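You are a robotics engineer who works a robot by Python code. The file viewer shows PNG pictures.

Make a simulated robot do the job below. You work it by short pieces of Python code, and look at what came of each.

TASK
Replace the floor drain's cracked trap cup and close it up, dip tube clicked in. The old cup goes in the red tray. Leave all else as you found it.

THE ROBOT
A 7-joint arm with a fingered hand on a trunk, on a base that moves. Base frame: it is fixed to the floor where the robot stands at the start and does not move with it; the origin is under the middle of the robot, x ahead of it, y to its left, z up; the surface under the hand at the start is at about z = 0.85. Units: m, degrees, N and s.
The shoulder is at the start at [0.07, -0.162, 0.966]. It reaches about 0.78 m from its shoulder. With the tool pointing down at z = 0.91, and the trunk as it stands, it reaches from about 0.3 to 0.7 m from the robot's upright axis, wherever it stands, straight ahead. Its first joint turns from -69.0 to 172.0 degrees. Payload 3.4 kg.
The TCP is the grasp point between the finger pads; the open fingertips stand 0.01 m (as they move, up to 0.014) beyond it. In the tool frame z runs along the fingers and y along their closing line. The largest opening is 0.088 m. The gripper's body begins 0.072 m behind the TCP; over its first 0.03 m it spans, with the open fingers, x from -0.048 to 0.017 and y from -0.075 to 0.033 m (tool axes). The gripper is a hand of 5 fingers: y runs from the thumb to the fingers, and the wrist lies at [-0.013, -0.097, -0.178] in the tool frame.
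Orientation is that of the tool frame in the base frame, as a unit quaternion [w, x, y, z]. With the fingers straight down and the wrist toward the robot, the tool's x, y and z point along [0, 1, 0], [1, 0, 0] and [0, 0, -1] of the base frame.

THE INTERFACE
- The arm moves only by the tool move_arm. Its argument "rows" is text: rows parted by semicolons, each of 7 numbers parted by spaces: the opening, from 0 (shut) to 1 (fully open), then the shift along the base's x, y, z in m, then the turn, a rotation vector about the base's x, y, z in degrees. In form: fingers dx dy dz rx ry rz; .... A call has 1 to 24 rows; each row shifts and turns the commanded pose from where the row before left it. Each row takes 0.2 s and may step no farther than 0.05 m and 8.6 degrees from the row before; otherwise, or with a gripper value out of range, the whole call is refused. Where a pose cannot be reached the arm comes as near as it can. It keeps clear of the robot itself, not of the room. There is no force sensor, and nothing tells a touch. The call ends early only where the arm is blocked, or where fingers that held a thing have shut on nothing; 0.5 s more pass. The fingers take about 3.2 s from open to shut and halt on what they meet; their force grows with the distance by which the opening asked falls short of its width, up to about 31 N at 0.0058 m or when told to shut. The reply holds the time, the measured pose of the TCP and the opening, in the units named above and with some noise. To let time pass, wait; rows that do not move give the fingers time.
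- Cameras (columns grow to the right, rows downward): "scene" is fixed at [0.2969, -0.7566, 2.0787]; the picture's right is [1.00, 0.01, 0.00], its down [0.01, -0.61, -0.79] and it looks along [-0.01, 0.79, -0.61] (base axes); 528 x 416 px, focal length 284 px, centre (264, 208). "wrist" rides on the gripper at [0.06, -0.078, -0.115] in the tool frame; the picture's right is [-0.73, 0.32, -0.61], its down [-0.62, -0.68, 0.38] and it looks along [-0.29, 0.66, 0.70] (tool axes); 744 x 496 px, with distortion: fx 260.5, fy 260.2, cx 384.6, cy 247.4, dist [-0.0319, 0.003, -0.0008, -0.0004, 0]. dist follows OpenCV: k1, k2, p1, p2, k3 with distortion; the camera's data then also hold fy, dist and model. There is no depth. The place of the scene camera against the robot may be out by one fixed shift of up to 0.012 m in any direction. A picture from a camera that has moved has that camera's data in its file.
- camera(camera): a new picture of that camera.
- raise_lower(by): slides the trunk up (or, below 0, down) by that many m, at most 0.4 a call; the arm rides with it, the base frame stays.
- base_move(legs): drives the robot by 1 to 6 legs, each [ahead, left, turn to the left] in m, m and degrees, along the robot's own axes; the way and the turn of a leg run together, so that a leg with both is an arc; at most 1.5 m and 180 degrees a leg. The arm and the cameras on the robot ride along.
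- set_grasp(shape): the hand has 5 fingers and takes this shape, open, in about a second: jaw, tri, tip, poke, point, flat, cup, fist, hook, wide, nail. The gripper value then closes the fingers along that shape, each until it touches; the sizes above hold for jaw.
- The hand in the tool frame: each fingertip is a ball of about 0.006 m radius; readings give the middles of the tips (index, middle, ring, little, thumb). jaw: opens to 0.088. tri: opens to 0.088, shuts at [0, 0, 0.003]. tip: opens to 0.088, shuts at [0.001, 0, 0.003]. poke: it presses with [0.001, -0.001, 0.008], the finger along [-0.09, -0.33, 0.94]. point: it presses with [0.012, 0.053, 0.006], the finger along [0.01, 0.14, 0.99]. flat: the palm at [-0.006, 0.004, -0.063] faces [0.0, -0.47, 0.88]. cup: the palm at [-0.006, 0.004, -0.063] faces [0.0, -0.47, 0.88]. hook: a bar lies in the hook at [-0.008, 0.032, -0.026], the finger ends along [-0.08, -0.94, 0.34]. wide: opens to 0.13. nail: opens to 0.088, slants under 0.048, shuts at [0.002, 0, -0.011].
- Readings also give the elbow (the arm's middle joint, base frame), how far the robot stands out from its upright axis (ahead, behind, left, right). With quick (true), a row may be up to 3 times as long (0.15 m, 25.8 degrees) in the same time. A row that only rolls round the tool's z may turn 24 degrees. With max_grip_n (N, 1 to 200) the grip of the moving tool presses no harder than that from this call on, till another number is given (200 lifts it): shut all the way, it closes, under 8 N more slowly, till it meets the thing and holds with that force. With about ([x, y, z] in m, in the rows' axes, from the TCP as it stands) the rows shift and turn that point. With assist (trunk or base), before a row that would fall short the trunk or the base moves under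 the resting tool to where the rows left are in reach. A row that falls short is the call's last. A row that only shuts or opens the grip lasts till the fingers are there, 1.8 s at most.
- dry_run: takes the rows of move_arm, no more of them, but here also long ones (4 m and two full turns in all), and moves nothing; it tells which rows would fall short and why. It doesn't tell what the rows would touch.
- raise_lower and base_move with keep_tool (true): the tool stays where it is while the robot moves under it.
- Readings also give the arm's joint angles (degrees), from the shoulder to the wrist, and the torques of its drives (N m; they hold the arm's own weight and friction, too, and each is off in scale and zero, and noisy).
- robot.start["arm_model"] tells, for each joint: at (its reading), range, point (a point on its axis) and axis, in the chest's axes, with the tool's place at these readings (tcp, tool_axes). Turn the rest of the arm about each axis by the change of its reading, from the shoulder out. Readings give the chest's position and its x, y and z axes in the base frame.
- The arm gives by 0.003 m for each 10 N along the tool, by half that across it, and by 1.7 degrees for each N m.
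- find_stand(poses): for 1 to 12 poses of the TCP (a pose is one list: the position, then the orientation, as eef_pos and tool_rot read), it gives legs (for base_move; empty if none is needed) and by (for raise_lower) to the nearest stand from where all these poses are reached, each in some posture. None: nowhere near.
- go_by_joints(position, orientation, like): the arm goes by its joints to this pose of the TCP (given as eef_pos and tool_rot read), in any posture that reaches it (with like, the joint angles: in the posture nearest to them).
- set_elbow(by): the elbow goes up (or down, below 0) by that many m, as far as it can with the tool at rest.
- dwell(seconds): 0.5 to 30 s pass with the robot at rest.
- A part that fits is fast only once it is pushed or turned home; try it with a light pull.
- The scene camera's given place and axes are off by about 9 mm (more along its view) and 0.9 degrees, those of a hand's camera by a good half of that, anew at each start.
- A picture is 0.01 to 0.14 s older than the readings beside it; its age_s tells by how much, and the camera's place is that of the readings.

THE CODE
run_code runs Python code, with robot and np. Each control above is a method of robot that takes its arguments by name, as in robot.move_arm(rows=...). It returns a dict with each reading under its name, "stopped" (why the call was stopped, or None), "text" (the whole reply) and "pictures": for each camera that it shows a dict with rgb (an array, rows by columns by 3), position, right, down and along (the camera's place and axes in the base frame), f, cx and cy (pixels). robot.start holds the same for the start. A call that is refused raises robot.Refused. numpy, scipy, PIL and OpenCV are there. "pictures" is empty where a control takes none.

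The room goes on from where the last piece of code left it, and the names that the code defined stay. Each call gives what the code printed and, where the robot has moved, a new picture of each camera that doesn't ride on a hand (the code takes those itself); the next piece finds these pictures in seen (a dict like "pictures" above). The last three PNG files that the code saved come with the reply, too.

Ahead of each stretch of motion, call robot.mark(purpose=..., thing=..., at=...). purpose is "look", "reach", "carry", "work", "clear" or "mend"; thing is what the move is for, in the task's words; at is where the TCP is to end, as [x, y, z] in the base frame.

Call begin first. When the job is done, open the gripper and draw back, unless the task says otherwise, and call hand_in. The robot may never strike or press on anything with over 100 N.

Request:
begin()

```text
The code runs in /workdir/runs/start0.
t: 0.0
eef_pos: [0.5782, -0.0639, 1.024]
tool_rot: [0.0, 0.707, 0.707, 0.0]
finger_gap: 0.0879
shape: jaw
fingertips: [[0.0046, 0.049, 0.0023], [-0.0091, 0.0499, 0.0032], [-0.023, 0.0493, 0.0006], [-0.0358, 0.0487, -0.0163], [0.0, -0.0494, 0.0017]]
joint angles: [124.5, 24.7, -98.1, 77.9, 89.6, -80.5, 53.4]
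joint torques: [17.81, 0.46, 3.67, -1.39, -0.24, 0.31, 0.17]
elbow: [0.3157, -0.2654, 1.1268]
trunk travel left (down, up): [-0.452, 0.488]
robot x, y, heading: [-0.0006, -0.0019, 0.2]
stands out: [0.642, 0.261, 0.261, 0.335]
chest position: [0.002, -0.0005, 0.9682]
chest axes: [[1.0, 0.0, -0.001], [0.0, 1.0, 0.0012], [0.001, -0.0012, 1.0]]
at 0 s; pictures: scene
```

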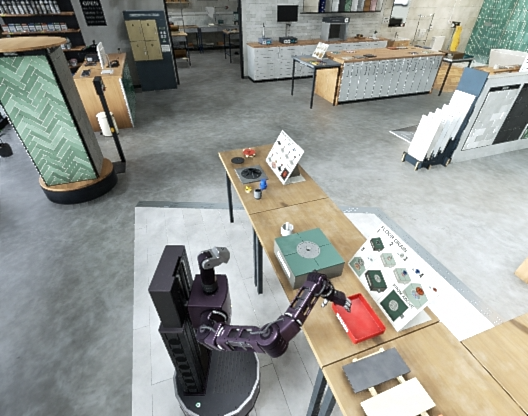

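```python
from PIL import Image
import cv2
print(robot.start.keys())
print(robot.start["arm_model"])
s=robot.camera(camera="scene"); w=robot.camera(camera="wrist")
S=s['pictures']['scene']; W=w['pictures']['wrist']
print({k:v for k,v in S.items() if k!='rgb'})
print({k:v for k,v in W.items() if k!='rgb'})
def crop(p,box,k,name):
    im=Image.fromarray(p['rgb'] if isinstance(p,dict) else p).crop(box)
    im=im.resize((int(im.width*k),int(im.height*k)),Image.BICUBIC); im.save(name)
crop(S,(250,190,460,370),5,'a.png')
crop(W,(0,0,744,496),2,'b.png')
```

```text
dict_keys(['stopped', 'text', 't', 'eef_pos', 'tool_rot', 'finger_gap', 'shape', 'fingertips', 'joint angles', 'joint torques', 'elbow', 'trunk travel left (down, up)', 'robot x, y, heading', 'stands out', 'chest position', 'chest axes', 'pictures', 'arm_model'])
{'at': [124.45, 24.66, -98.11, 77.92, 89.63, -80.54, 53.43], 'range': [[-66.0, 170.0], [-23.0, 147.0], [-147.0, 147.0], [2.0, 144.0], [-164.0, 164.0], [-81.0, 81.0], [-172.0, 172.0]], 'point': [[0.0691, -0.094, -0.0038], [0.0691, -0.1605, -0.0037], [0.1385, -0.1991, 0.044], [0.3124, -0.2635, 0.1588], [0.3782, -0.2143, 0.191], [0.479, -0.0736, 0.2304], [0.5122, -0.0736, 0.1865]], 'axis': [[0.0, -1.0, 0.0012], [0.5665, -0.001, -0.8241], [0.7489, -0.4166, 0.5154], [-0.5123, 0.1293, 0.849], [0.5677, 0.7928, 0.2218], [0.6411, -0.5948, 0.485], [0.6027, -0.001, -0.798]], 'slides': [False, False, False, False, False, False, False], 'tcp': [0.5761, -0.0612, 0.0527], 'tool_axes': [[-0.0005, 1.0, -0.0016], [1.0, 0.0005, 0.0011], [0.0011, -0.0016, -1.0]]}
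{'position': array([ 0.2969, -0.7566,  2.0787]), 'right': array([0.9999, 0.0112, 0.    ]), 'down': array([ 0.0069, -0.6122, -0.7907]), 'along': array([-0.0089,  0.7907, -0.6122]), 'f': 283.6, 'cx': 264.0, 'cy': 208.0, 'age_s': 0.075}
{'position': array([ 0.5005, -0.0035,  1.1402]), 'right': array([ 0.3236, -0.7274,  0.605 ]), 'down': array([-0.6807, -0.6231, -0.3851]), 'along': array([ 0.6571, -0.2872, -0.6968]), 'f': 260.5, 'cx': 384.6, 'cy': 247.4, 'fy': 260.2, 'dist': array([-0.0319,  0.003 , -0.0008, -0.0004,  0.    ]), 'model': 'radial', 'age_s': 0.018}
at 0 s; pictures: a.png, b.png
```

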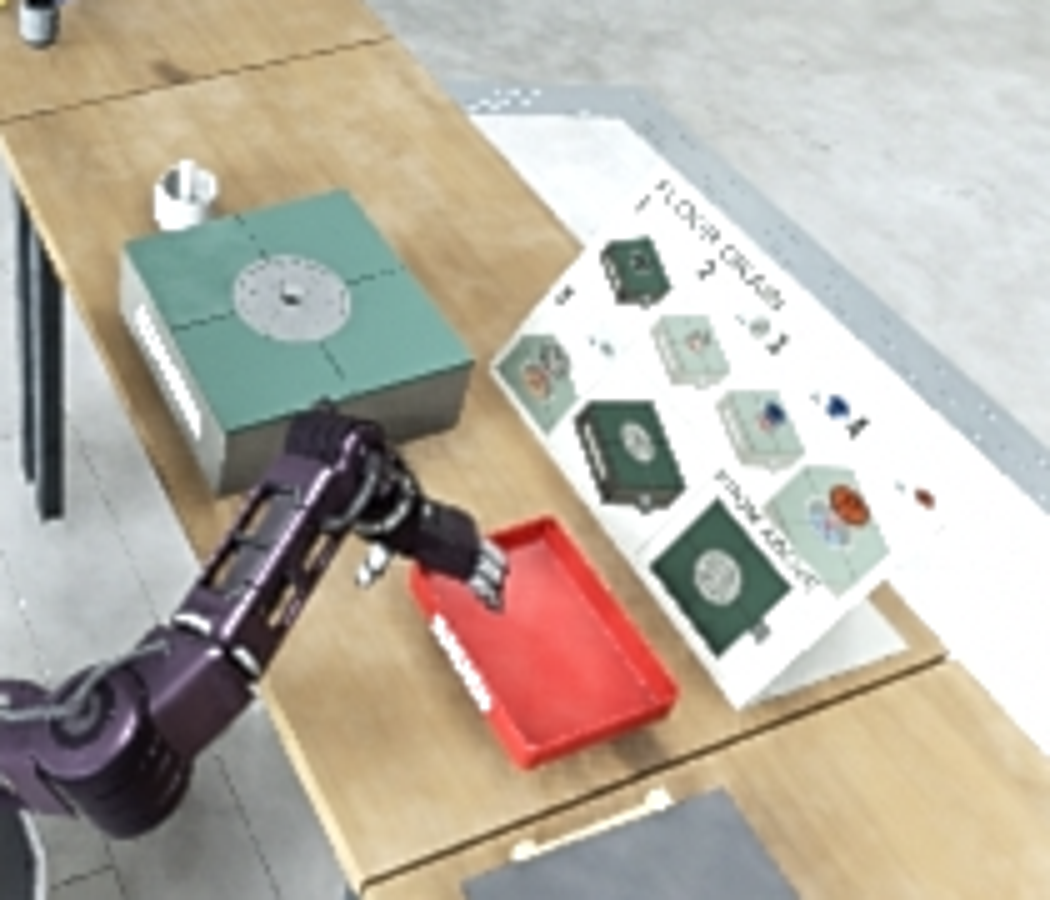

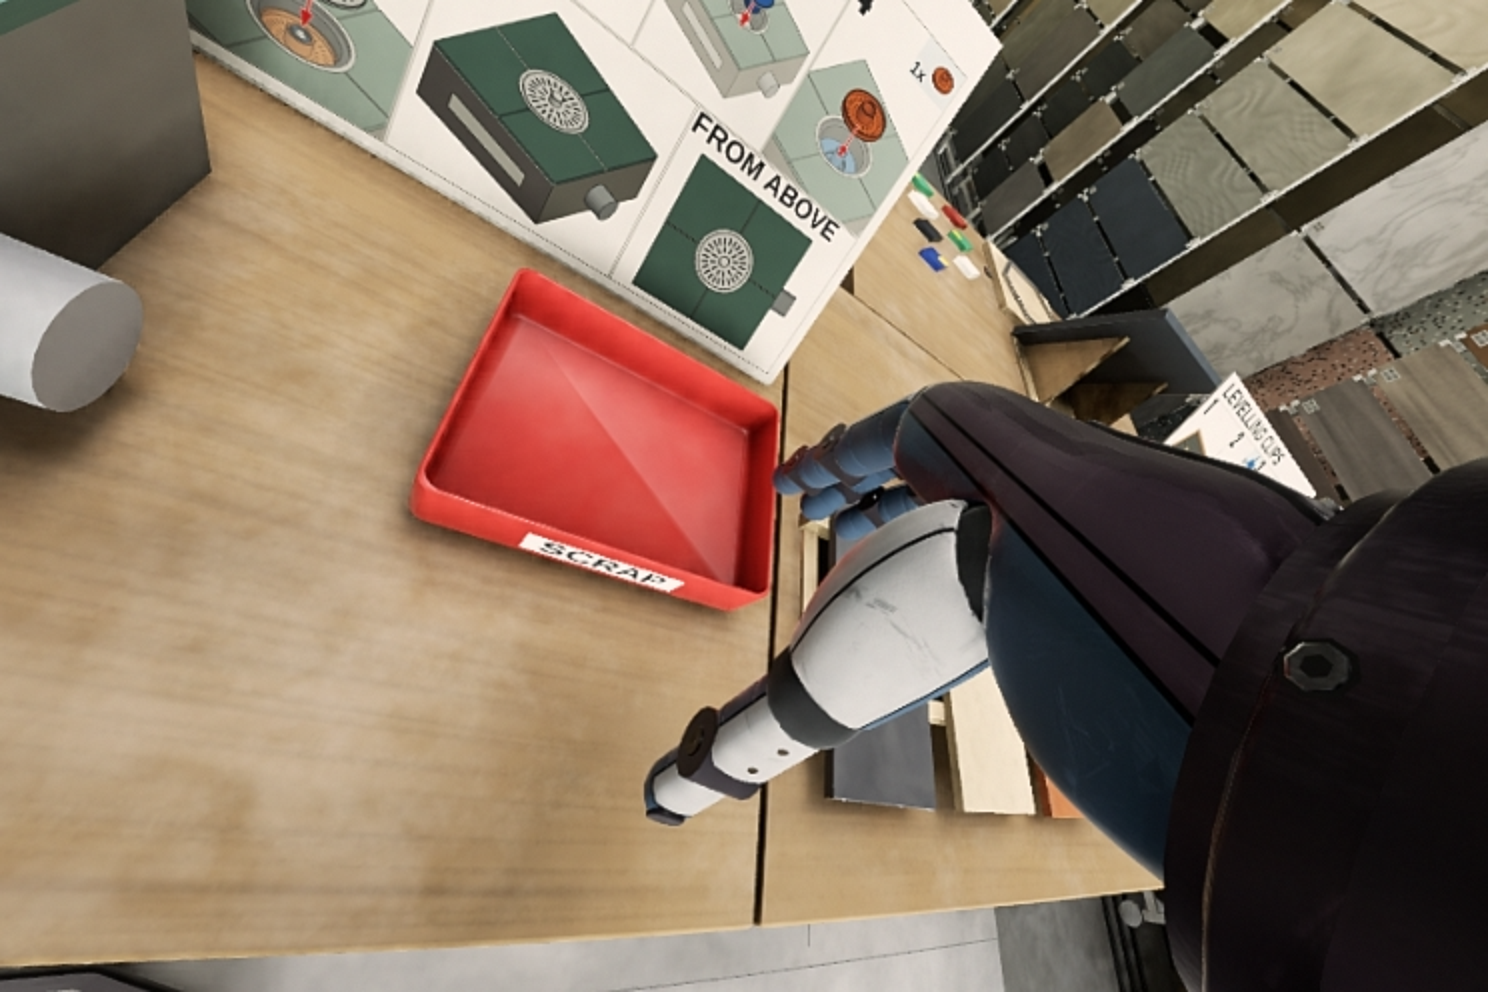

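```python
from scipy.spatial.transform import Rotation as Rot
def snap(cam,n=1):
    ps=[robot.camera(camera=cam)['pictures'][cam] for _ in range(n)]
    p=dict(ps[-1]); p['rgb']=np.mean([q['rgb'].astype(float) for q in ps],0).round().astype(np.uint8)
    for k in ('position','right','down','along'): p[k]=np.mean([q[k] for q in ps],0)
    return p
def ray(p,u,v):
    if 'dist' in p:
        K=np.array([[p['f'],0,p['cx']],[0,p['fy'],p['cy']],[0,0,1]])
        x,y=cv2.undistortPoints(np.array([[[u,v]]],float),K,np.array(p['dist']))[0,0]
    else: x,y=(u-p['cx'])/p['f'],(v-p['cy'])/p['f']
    d=x*p['right']+y*p['down']+p['along']; return d/np.linalg.norm(d)
def atz(p,u,v,z):
    d=ray(p,u,v); return p['position']+d*(z-p['position'][2])/d[2]
def proj(p,X):
    X=np.atleast_2d(X)-p['position']
    c=np.stack([X@p['right'],X@p['down'],X@p['along']],1)
    x,y=c[:,0]/c[:,2],c[:,1]/c[:,2]
    if 'dist' in p:
        k1,k2,p1,p2,k3=p['dist']; r2=x*x+y*y; g=1+k1*r2+k2*r2*r2
        x,y=x*g+2*p1*x*y+p2*(r2+2*x*x), y*g+p1*(r2+2*y*y)+2*p2*x*y
    return np.stack([p['f']*x+p['cx'],p.get('fy',p['f'])*y+p['cy']],1)
def tri(obs):
    A=np.zeros((3,3));b=np.zeros(3)
    for p,u,v in obs:
        d=ray(p,u,v);M=np.eye(3)-np.outer(d,d);A+=M;b+=M@p['position']
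    X=np.linalg.solve(A,b); return X,[np.round(proj(p,X)[0]-[u,v],1) for p,u,v in obs]
np.set_printoptions(precision=4,suppress=True)
S0=snap('scene',8); W0=snap('wrist',4)
def sc(x,y): return (250+x/5-.5,190+y/5-.5)
def wc(x,y): return (x/2-.5,y/2-.5)
print('tray far left',tri([(S0,*sc(552,517)),(W0,*wc(522,268))]))
print('tray near right',tri([(S0,*sc(527,750)),(W0,*wc(768,596))]))
print('box bottom corner',tri([(S0,*sc(460,424)),(W0,*wc(210,173))]))
print('board corner',tri([(S0,*sc(738,709)),(W0,*wc(770,384))]))
print('table seam',tri([(S0,*sc(362,886)),(W0,*wc(758,922))]))
for z in (0.85,0.94,0.95,0.96,0.97):
    print(z,[atz(S0,*sc(*q),z)[:2] for q in [(124,243),(341,189),(474,361),(226,431),(292,297)]])
print(atz(S0,*sc(220,496),.85),atz(S0,*sc(460,424),.85),atz(S0,*sc(183,215),.85))
crop(S0,(270,215,350,295),12,'a.png')
crop(W0,(80,0,520,200),3.4,'b.png')
crop(S0,(345,215,445,335),9,'c.png')
```

```text
tray far left (array([0.7668, 0.1103, 0.871 ]), [array([-0.2,  0.4]), array([-0.3, -1.9])])
tray near right (array([ 0.6771, -0.1363,  0.8857]), [array([-0.7,  0.4]), array([ 0.9, -2.6])])
box bottom corner (array([0.7224, 0.2814, 0.8015]), [array([0. , 0.6]), array([-2.6, -3.2])])
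board corner (array([ 0.8923, -0.0757,  0.8443]), [array([-0.4,  0.7]), array([ 0.2, -1.9])])
table seam (array([ 0.5263, -0.2299,  0.8456]), [array([-0.8, -0. ]), array([ 1.4, -3.2])])
0.85 [array([0.3466, 0.5251]), array([0.6306, 0.6292]), array([0.7412, 0.3367]), array([0.4518, 0.234 ]), array([0.5454, 0.4347])]
0.94 [array([0.3429, 0.4312]), array([0.6062, 0.5277]), array([0.7087, 0.2566]), array([0.4405, 0.1615]), array([0.5272, 0.3475])]
0.95 [array([0.3425, 0.4208]), array([0.6035, 0.5164]), array([0.7051, 0.2477]), array([0.4392, 0.1534]), array([0.5252, 0.3378])]
0.96 [array([0.3421, 0.4103]), array([0.6008, 0.5051]), array([0.7014, 0.2388]), array([0.438 , 0.1454]), array([0.5231, 0.3281])]
0.97 [array([0.3417, 0.3999]), array([0.598 , 0.4938]), array([0.6978, 0.2299]), array([0.4367, 0.1373]), array([0.5211, 0.3184])]
[0.4394 0.1499 0.85  ] [0.7069 0.2464 0.85  ] [0.4226 0.5771 0.85  ]
at 0 s; pictures: a.png, b.png, c.png
```

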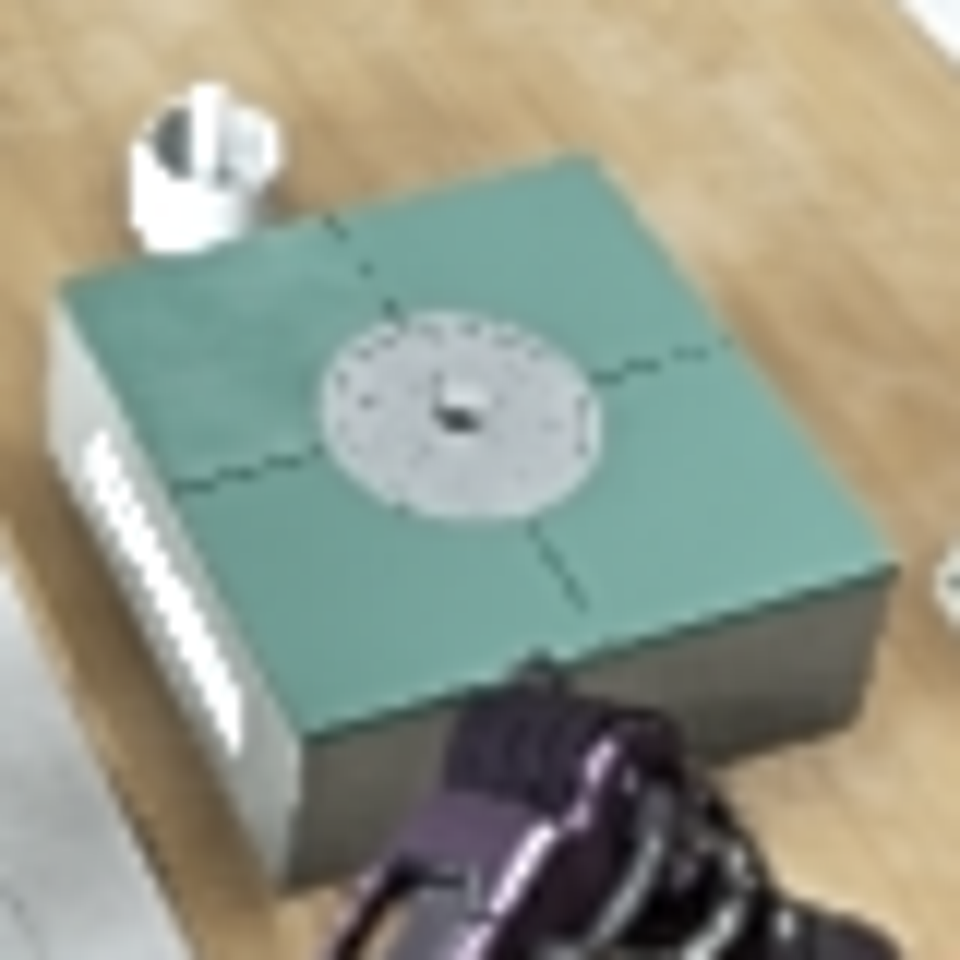

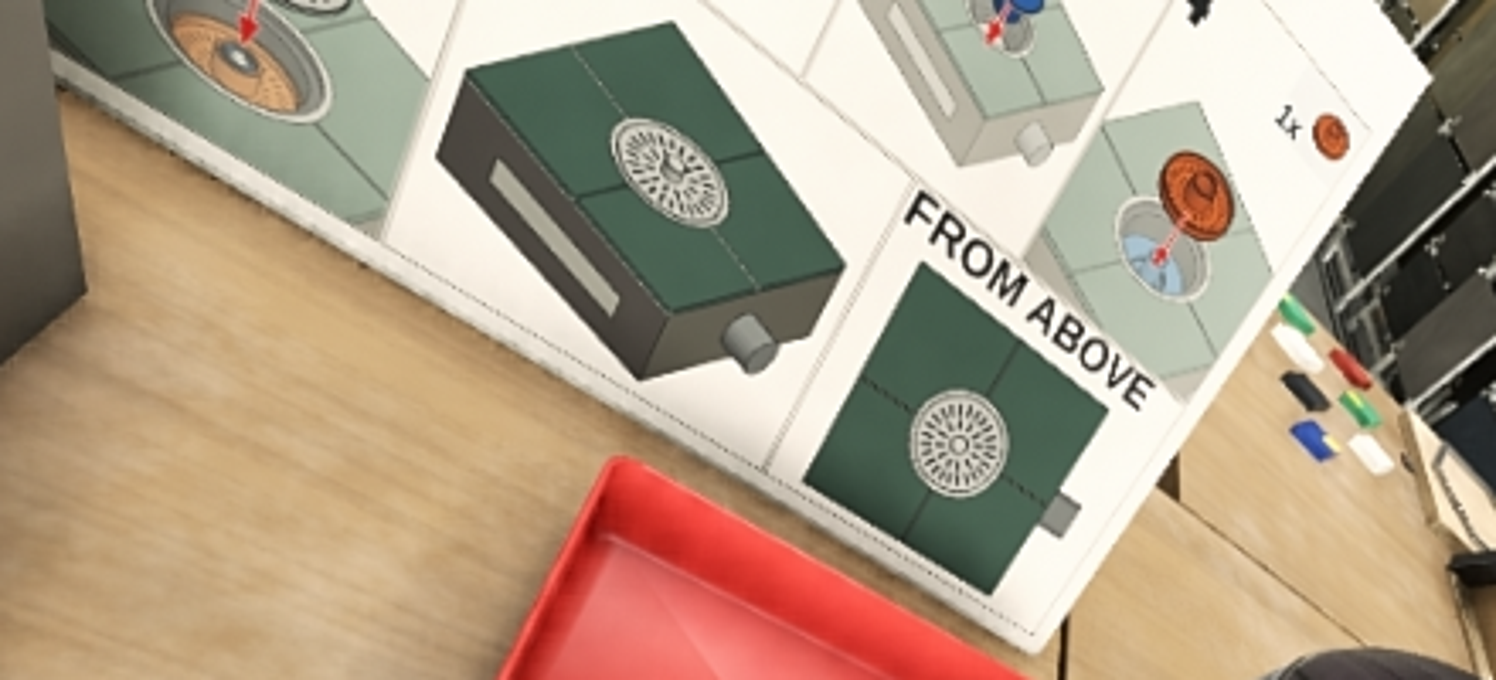

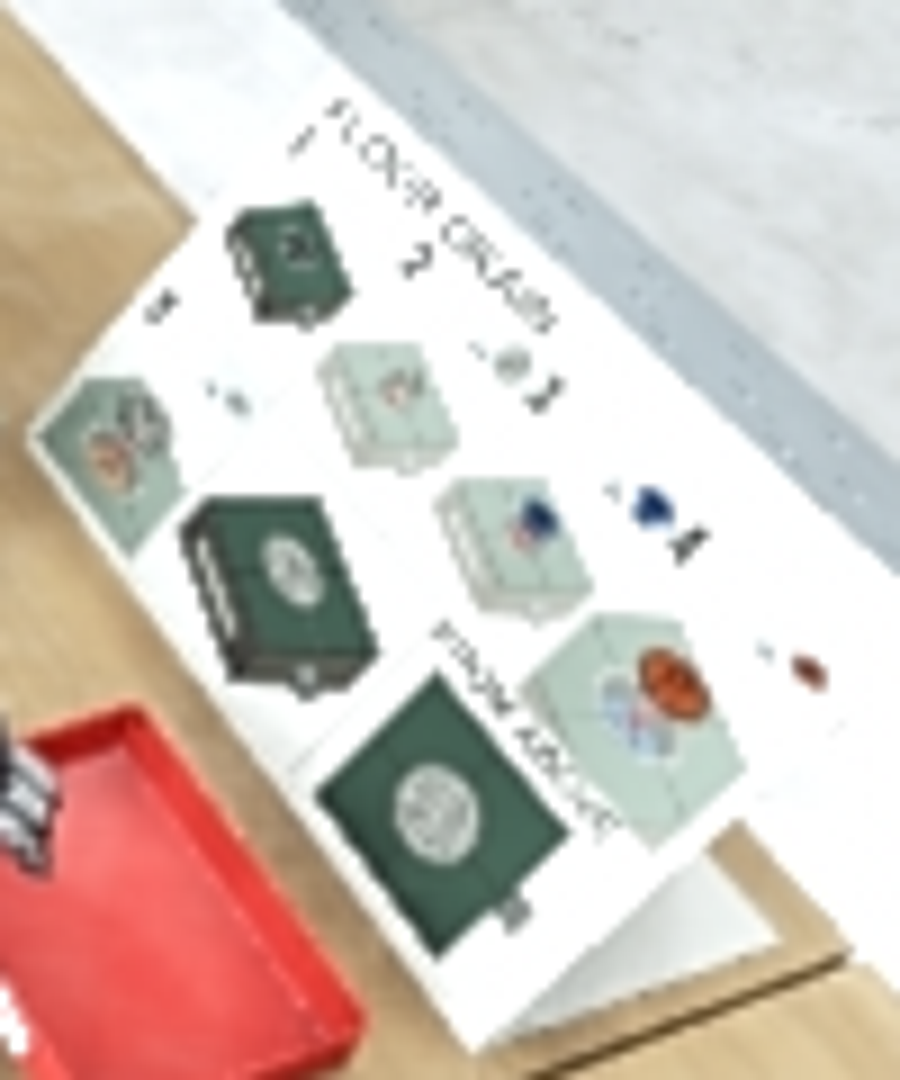

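```python
from scipy.optimize import least_squares
AM=robot.start['arm_model']; Q0=np.array(AM['at']); RNG=np.array(AM['range']); PT=np.array(AM['point']); AX=np.array(AM['axis']); AX/=np.linalg.norm(AX,axis=1)[:,None]
def fk(q):
    R=np.eye(3);t=np.zeros(3);pts=[]
    for i in range(7):
        pts.append(R@PT[i]+t)
        Ri=Rot.from_rotvec(AX[i]*np.radians(q[i]-Q0[i])).as_matrix()
        t=t+R@(PT[i]-Ri@PT[i]);R=R@Ri
    return R@np.array(AM['tcp'])+t, R@np.array(AM['tool_axes']).T, np.array(pts)
RD=np.array([[0,1,0],[1,0,0],[0,0,-1.]]).T
def Rz(a): return Rot.from_euler('z',a,degrees=True).as_matrix()
def Rtool(yaw,tilt=0,roll=0): return Rz(yaw)@RD@Rot.from_euler('xy',[tilt,roll],degrees=True).as_matrix()
def quat(R): q=Rot.from_matrix(R).as_quat(); return [q[3],q[0],q[1],q[2]]
def mat(q): return Rot.from_quat([q[1],q[2],q[3],q[0]]).as_matrix()
def ik(p,R,base,h,q0=Q0):
    Rb=Rz(base[2]); pc=Rb.T@(np.array(p)-[base[0],base[1],h]); Rc=Rb.T@R
    mid=RNG.mean(1);half=(RNG[:,1]-RNG[:,0])/2
    def f(q):
        a,b,_=fk(q)
        return np.r_[(a-pc)*100,Rot.from_matrix(b@Rc.T).as_rotvec()*30,0.1*((q-mid)/half)**3]
    r=least_squares(f,np.clip(q0,RNG[:,0]+1,RNG[:,1]-1),bounds=(RNG[:,0],RNG[:,1]),max_nfev=80)
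    return r.x,np.linalg.norm(r.fun[:6])
U=Rz(20)[:,0];V=Rz(20)[:,1]
def T(u,v,z): return U*u+V*v+np.array([0,0,z])
import time
for (bu,bv) in [(0.03,0.2),(0.07,0.26)]:
  for h in (1.1,1.2,1.3):
    b=T(bu,bv,0); base=(b[0],b[1],20)
    print('base',bu,bv,h)
    for nm,p,y in [('drain',T(.608,.135,.92),20),('drain+60',T(.608,.135,.92),80),('drain-45',T(.608,.135,.92),-25),('drainhi',T(.608,.135,1.08),20),('cup',T(.593,.4,.91),40),('tray',T(.673,-.25,.92),0)]:
        q,e=ik(p,Rtool(y),base,h); print('  ',nm,q.round(0),round(e,2))
```

```text
base 0.03 0.2 1.1
   drain [ 106.   30. -113.   97.   65.  -61.   78.] 0.0
   drain+60 [ 90.  36. -90.  81. 101. -55. -19.] 0.0
   drain-45 [ 118.    8. -134.   85.   88.  -71.  118.] 0.0
   drainhi [ 128.   26. -116.   88.   92.  -65.   62.] 0.0
   cup [  96.  -10. -102.   64.   69.  -60.   63.] 0.0
   tray [ 89.  50. -86.  45.  77. -56.  18.] 0.0
base 0.03 0.2 1.2
   drain [  88.   30. -108.   94.   49.  -61.   81.] 0.0
   drain+60 [ 74.  34. -84.  77.  91. -50. -23.] 0.0
   drain-45 [ 102.    8. -132.   82.   74.  -71.  125.] 0.0
   drainhi [ 115.   29. -114.   96.   75.  -62.   73.] 0.0
   cup [ 79. -11. -97.  58.  51. -59.  62.] 0.0
   tray [ 72.  46. -71.  38.  69. -48.  15.] 0.0
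base 0.03 0.2 1.3
   drain [ 67.  27. -95.  83.  34. -58.  76.] 0.0
   drain+60 [ 60.  28. -75.  65.  86. -46. -34.] 0.0
   drain-45 [  84.    8. -124.   70.   59.  -71.  125.] 0.0
   drainhi [ 100.   30. -111.   97.   58.  -61.   80.] 0.0
   cup [ 61. -17. -86.  40.  34. -50.  52.] 0.0
   tray [ 66.  32. -77.  12.  89. -32.  -4.] 0.96
base 0.07 0.26 1.1
   drain [ 108.   43. -113.  111.   61.  -63.   78.] 0.0
   drain+60 [ 90.  49. -90.  93. 102. -55. -20.] 0.0
   drain-45 [ 123.   19. -137.  103.   81.  -70.  124.] 0.0
   drainhi [ 132.   39. -117.  102.   89.  -66.   62.] 0.0
   cup [ 103.    3. -109.   89.   66.  -59.   78.] 0.0
   tray [ 87.  58. -83.  46.  80. -55.  10.] 0.0
base 0.07 0.26 1.2
   drain [  87.   43. -106.  107.   44.  -62.   81.] 0.0
   drain+60 [ 72.  47. -83.  90.  92. -49. -24.] 0.0
   drain-45 [ 106.   20. -135.   99.   67.  -71.  132.] 0.0
   drainhi [ 118.   42. -115.  109.   72.  -64.   73.] 0.0
   cup [  86.    3. -107.   85.   49.  -60.   79.] 0.0
   tray [ 69.  53. -67.  39.  74. -47.   6.] 0.0
base 0.07 0.26 1.3
   drain [ 64.  40. -93.  97.  30. -59.  76.] 0.0
   drain+60 [ 56.  41. -74.  79.  87. -45. -34.] 0.0
   drain-45 [  87.   20. -128.   89.   53.  -72.  133.] 0.0
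   drainhi [ 100.   43. -111.  110.   54.  -63.   80.] 0.0
   cup [ 64.   2. -96.  73.  31. -59.  69.] 0.0
   tray [ 64.  39. -76.  12.  99. -33. -17.] 0.89
at 0 s; pictures: none, as the robot has not moved
```

```python
robot.mark(purpose="reach",thing="floor drain's grate",at=[0.526,0.39,1.224])
r=robot.raise_lower(by=0.2); print(r['text'])
W1=snap('wrist',4); S1=snap('scene',6); r1=r
r=robot.base_move(legs=[[0.006,0.256,20]]); print(r['text'])
W2=snap('wrist',4); S2=snap('scene',6); r2=r
crop(W1,(0,0,744,496),2,'a.png');crop(W2,(0,0,744,496),2,'b.png')
```

```text
t: 3.0
eef_pos: [0.5792, -0.0648, 1.2236]
tool_rot: [-0.001, 0.707, 0.707, 0.0]
finger_gap: 0.0879
shape: jaw
fingertips: [[0.0046, 0.049, 0.0023], [-0.0091, 0.0499, 0.0032], [-0.023, 0.0493, 0.0006], [-0.0358, 0.0487, -0.0163], [0.0, -0.0494, 0.0017]]
joint angles: [124.4, 24.7, -98.2, 77.9, 89.7, -80.4, 53.4]
joint torques: [18.45, -0.27, 3.92, -2.06, -0.18, 0.24, 0.09]
elbow: [0.3143, -0.2654, 1.3277]
trunk travel left (down, up): [-0.652, 0.288]
robot x, y, heading: [-0.0006, -0.0019, 0.2]
stands out: [0.643, 0.261, 0.261, 0.336]
chest position: [0.0019, -0.0018, 1.1694]
chest axes: [[1.0, 0.0, -0.0011], [0.0, 1.0, 0.0013], [0.0011, -0.0013, 1.0]]
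t: 5.2
eef_pos: [0.5253, 0.3904, 1.2254]
tool_rot: [-0.001, 0.571, 0.821, 0.001]
finger_gap: 0.0879
shape: jaw
fingertips: [[0.0046, 0.049, 0.0023], [-0.0091, 0.0499, 0.0032], [-0.023, 0.0493, 0.0006], [-0.0358, 0.0487, -0.0163], [0.0, -0.0494, 0.0017]]
joint angles: [124.4, 24.6, -98.2, 77.9, 89.7, -80.5, 53.4]
joint torques: [17.78, 1.69, 3.49, -1.15, -0.27, 0.31, 0.12]
elbow: [0.35, 0.1096, 1.3282]
trunk travel left (down, up): [-0.652, 0.288]
robot x, y, heading: [-0.0371, 0.2516, 20.5]
stands out: [0.642, 0.261, 0.261, 0.334]
chest position: [-0.0376, 0.2482, 1.1689]
chest axes: [[0.9378, 0.3472, -0.001], [-0.3472, 0.9378, 0.0005], [0.0011, -0.0001, 1.0]]
at 5 s; pictures: scene, a.png, b.png
```

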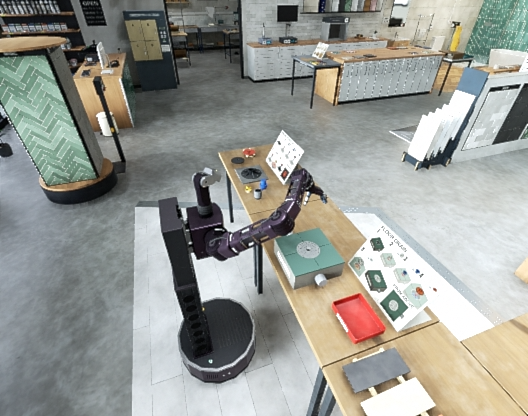

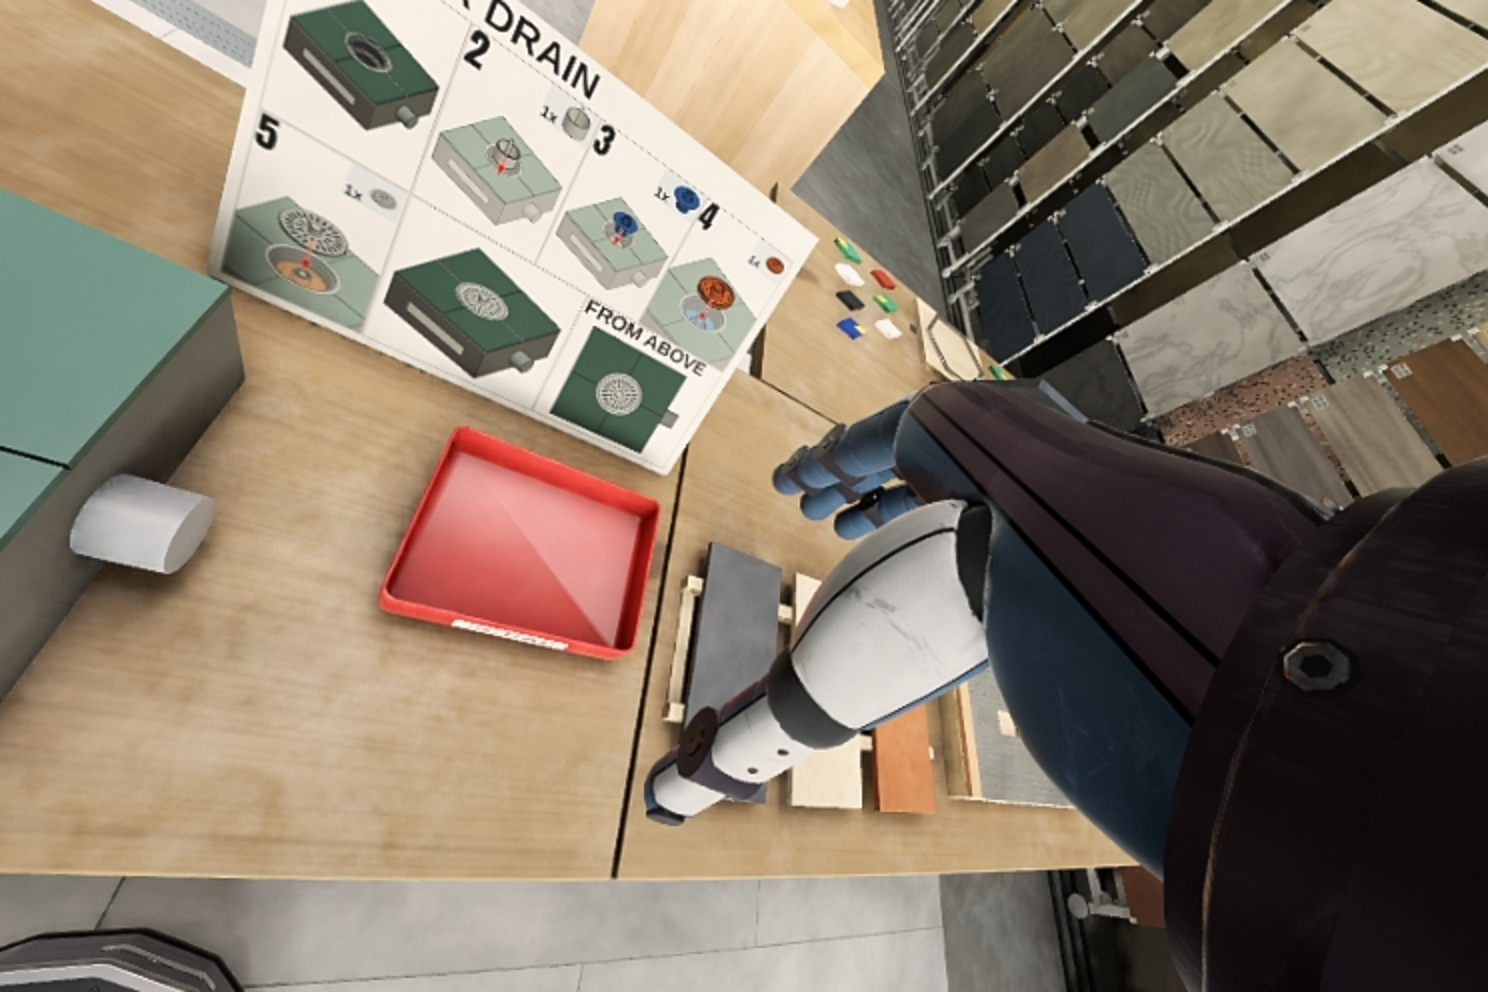

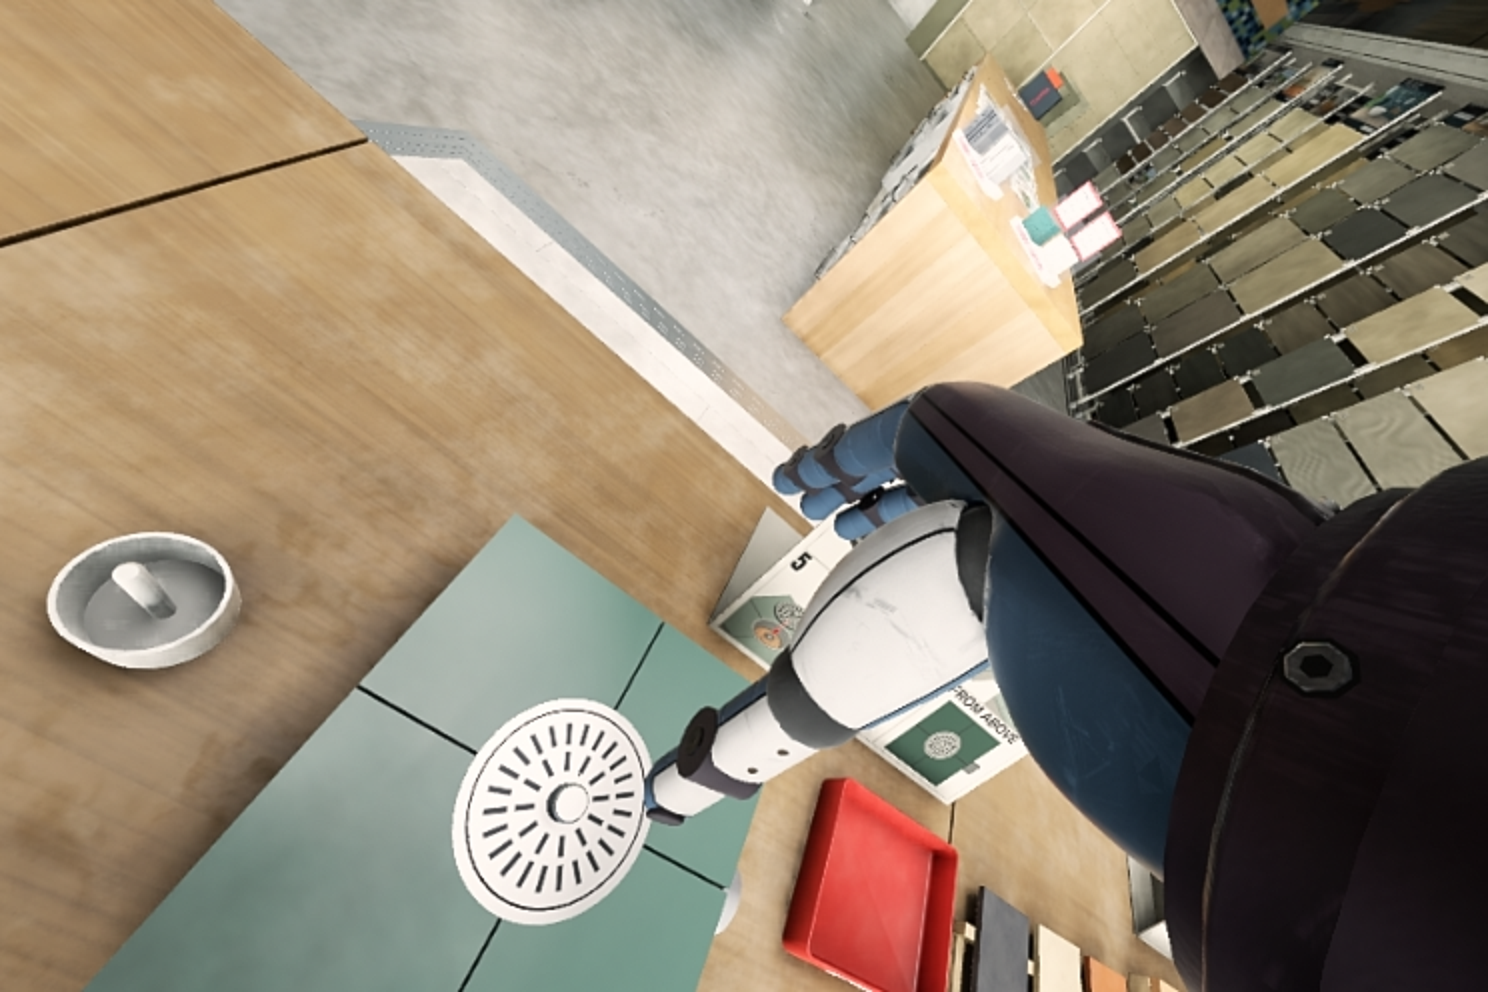

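```python
crop(W1,(220,40,410,180),8,'a.png')
crop(W2,(215,340,335,470),8,'b.png')
crop(W2,(15,255,135,345),10,'c.png')
print('box far left',tri([(S0,*sc(341,189)),(W2,*wc(516,514))]))
print('box far right',tri([(S0,*sc(474,361)),(W1,*wc(228,284))]))
print('tray far left',tri([(W0,*wc(522,268)),(W1,*wc(459,427)),(W2,*wc(848,779))]))
print('board corner',tri([(W0,*wc(770,384)),(W1,*wc(667,475)),(W2,*wc(948,804))]))
print('board corner L',tri([(W1,*wc(208,273)),(W2,*wc(709,626))]))
print('knob',tri([(S0,270+456/12-.5,215+392/12-.5),(W2,*wc(570,803))]))
print('post',tri([(S0,270+208/12-.5,215+92/12-.5),(W2,*wc(127,573))]))
```

```text
box far left (array([0.5955, 0.4991, 0.963 ]), [array([-0.7,  0.3]), array([ 2.5, -2. ])])
box far right (array([0.7056, 0.2556, 0.9362]), [array([-0.7,  0.6]), array([ 0.9, -3.5])])
tray far left (array([0.7446, 0.1   , 0.8895]), [array([-0.6,  0.9]), array([-0.2, -0.3]), array([ 0.5, -0.2])])
board corner (array([ 0.8727, -0.075 ,  0.855 ]), [array([0. , 0.5]), array([-0.2, -0.3]), array([ 0.2, -0. ])])
board corner L (array([0.7383, 0.3184, 0.8529]), [array([-0.4,  0.5]), array([ 0.4, -0.3])])
knob (array([0.513 , 0.3225, 0.9777]), [array([-1.1,  0.1]), array([ 4. , -3.7])])
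post (array([0.4175, 0.5618, 0.9508]), [array([-0.7, -0.2]), array([ 5.8, -1.2])])
at 5 s; pictures: a.png, b.png, c.png
```

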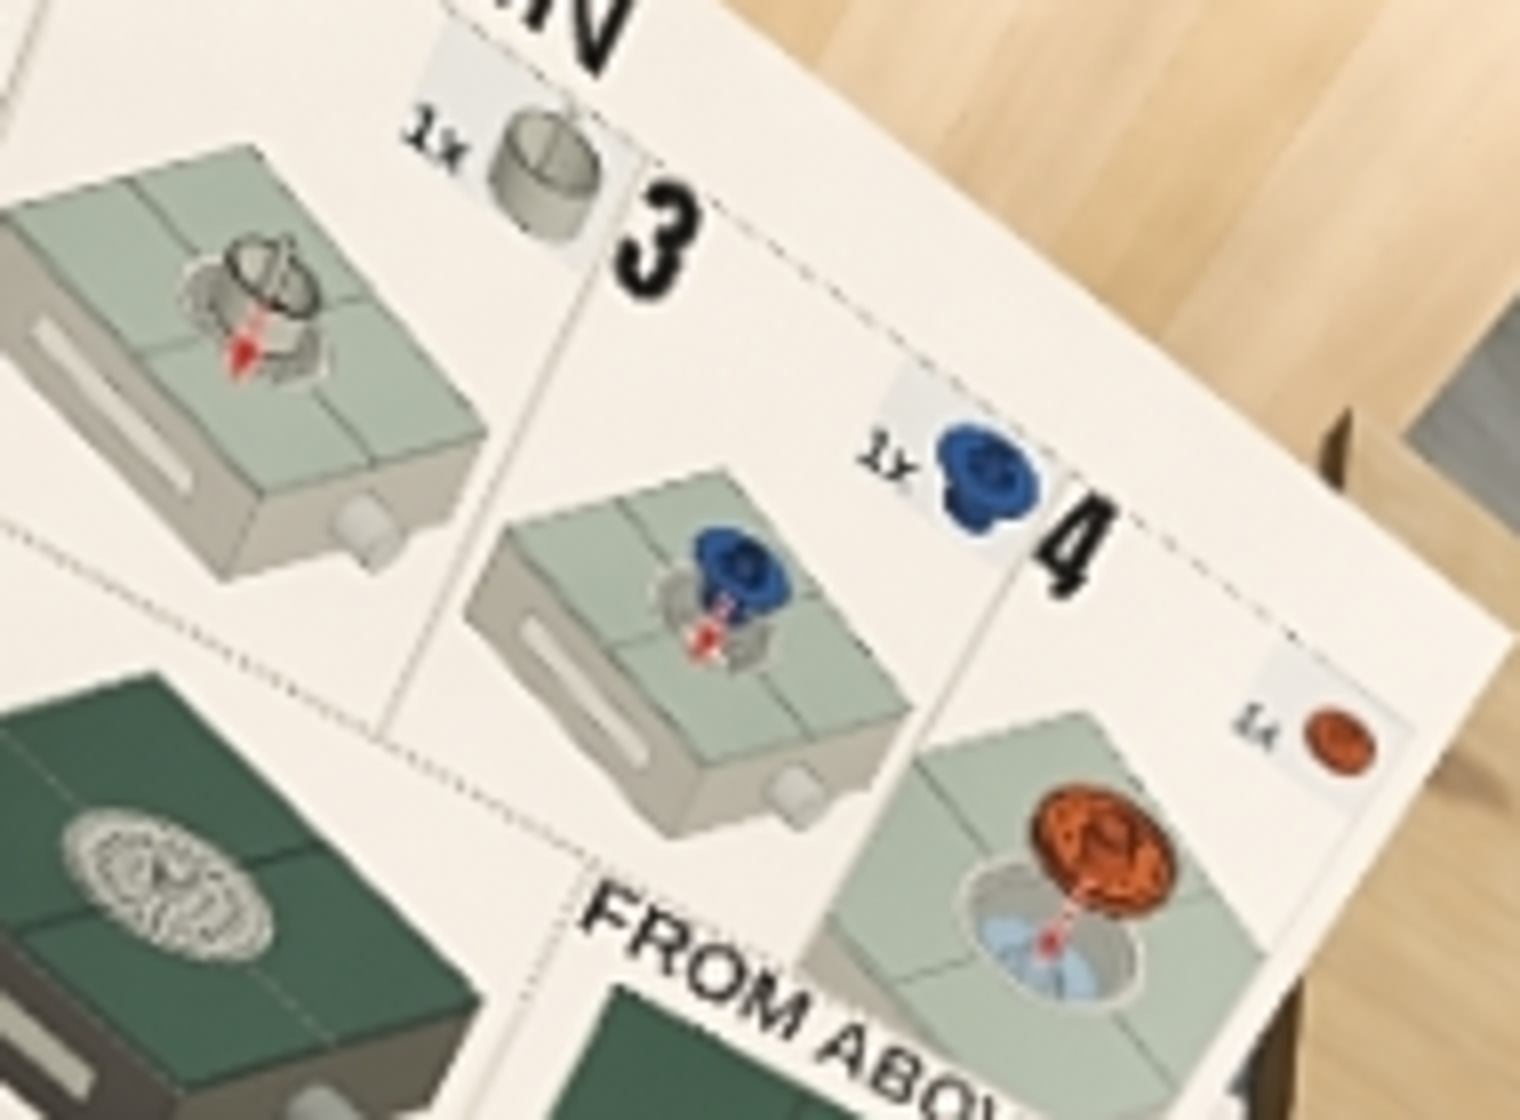

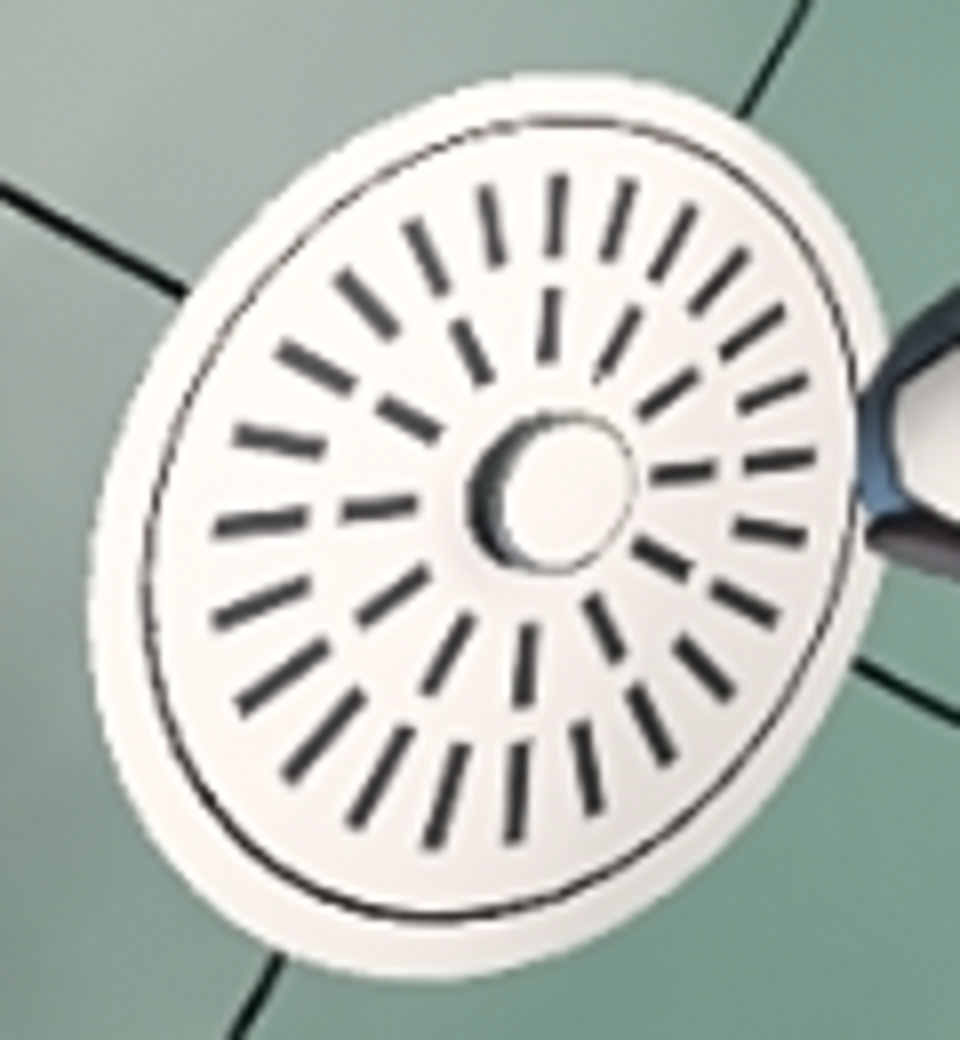

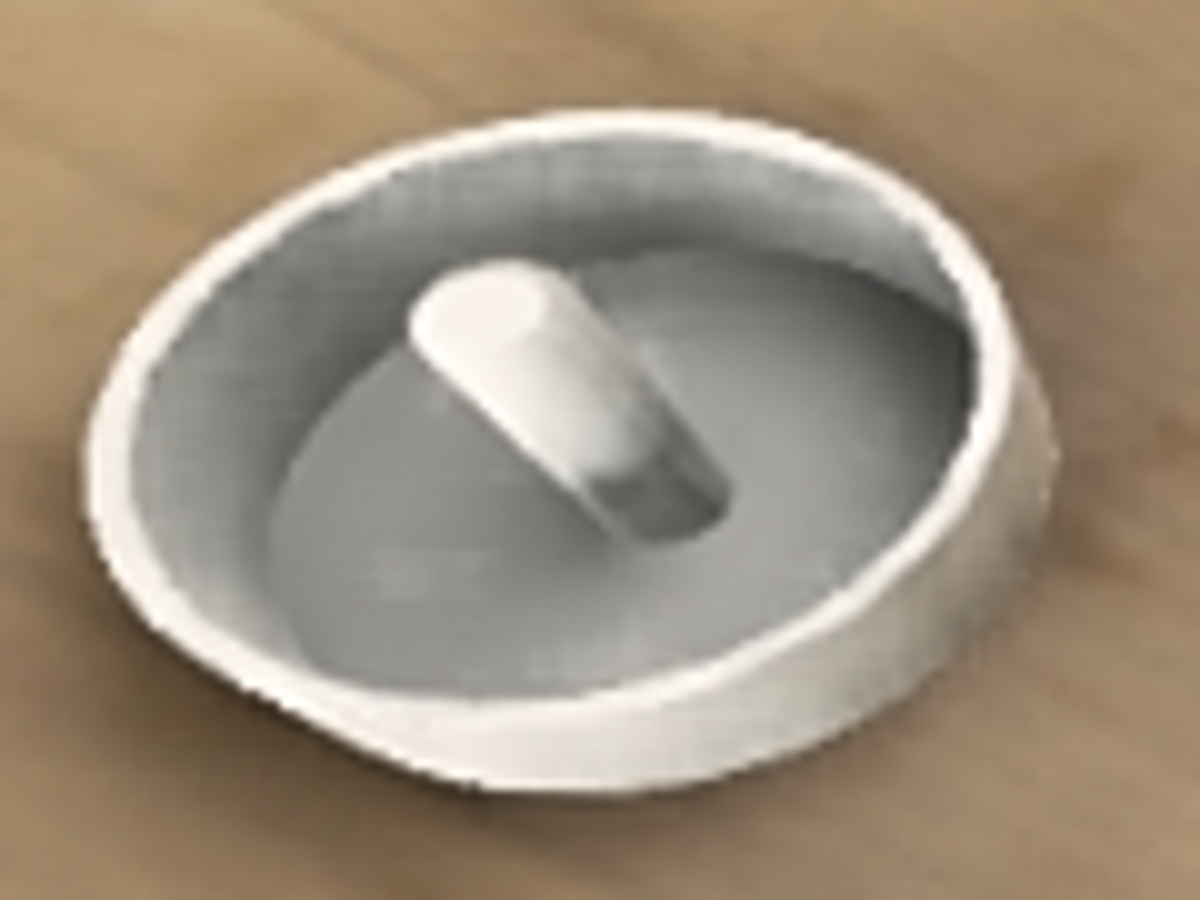

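```python
def state(n=4):
    rs=[robot.camera(camera='wrist') for _ in range(n)]
    return rs
print(robot.camera(camera='wrist').keys())
last={'r':r2}
def pose():
    r=last['r']; return np.array(r['eef_pos']),mat(r['tool_rot'])
def brief(r):
    print('t',r['t'],'pos',r['eef_pos'],'rot',r['tool_rot'],'gap',r['finger_gap'],'stopped',r['stopped'])
    print('  q',r['joint angles'],'tau',r['joint torques'])
def fmt(rows): return '; '.join(' '.join('%.5f'%x for x in row) for row in rows)
def path(pts,R1=None,g0=None,g1=None,step=0.035,rstep=7,blend=0.03,p0=None,R0=None):
    if p0 is None: p0,R0=pose()
    P=[p0]+[np.array(p,float) for p in pts]
    D=[P[0]]
    for i in range(1,len(P)-1):
        a=P[i-1]-P[i];b=P[i+1]-P[i];la=np.linalg.norm(a);lb=np.linalg.norm(b);c=min(blend,la/2,lb/2)
        A=P[i]+a/la*c;B=P[i]+b/lb*c
        for t in np.linspace(0,1,12): D.append((1-t)**2*A+2*t*(1-t)*P[i]+t*t*B)
    D.append(P[-1]);D=np.array(D)
    s=np.r_[0,np.cumsum(np.linalg.norm(np.diff(D,axis=0),axis=1))]
    rv=np.zeros(3) if R1 is None else np.degrees(Rot.from_matrix(R1@R0.T).as_rotvec())
    n=int(min(24,max(2,np.ceil(1.3*s[-1]/step),np.ceil(1.3*np.linalg.norm(rv)/rstep))))
    t=np.linspace(0,1,n+1);e=0.4*t+0.6*(3*t*t-2*t**3)
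    X=np.stack([np.interp(e*s[-1],s,D[:,k]) for k in range(3)],1)
    if g1 is None: g1=g0
    return [np.r_[g0+(g1-g0)*t[i+1],X[i+1]-X[i],rv*(e[i+1]-e[i])] for i in range(n)]
def mv(rows,**k):
    r=robot.move_arm(rows=fmt(rows),**k); last['r']=r; brief(r); return r
robot.mark(purpose="reach",thing="floor drain's grate",at=[0.52,0.325,0.965])
r=robot.set_grasp(shape='tri'); last['r']=r; print(r['fingertips'])
W2b=snap('wrist',4); r2b=r
r3=mv(path([[0.52,0.325,1.08]],Rtool(20),0.5,0.5,step=0.025)); print(r3['fingertips'], r3['pictures'].keys())
W3=snap('wrist',4); S3=snap('scene',4)
crop(W3,(0,0,744,496),2,'a.png')
```

```text
dict_keys(['stopped', 'text', 'taken', 'pictures'])
[[0.0072, 0.049, 0.0031], [-0.0072, 0.051, 0.0033], [-0.0208, -0.0066, -0.0421], [-0.0305, -0.0071, -0.047], [0.0, -0.0494, 0.0017]]
t 9.0 pos [0.5211, 0.3249, 1.0762] rot [-0.001, 0.572, 0.821, 0.001] gap 0.043 stopped None
  q [122.6, 39.2, -117.6, 105.3, 77.6, -61.9, 70.1] tau [15.64, -1.86, 4.12, -1.33, -0.37, 0.13, 0.23]
[[0.0072, 0.0277, 0.0032], [-0.0067, 0.028, 0.0032], [-0.0207, -0.0056, -0.0459], [-0.0306, -0.0071, -0.0522], [0.0004, -0.028, 0.0019]] dict_keys([])
at 9 s; pictures: scene, a.png
```

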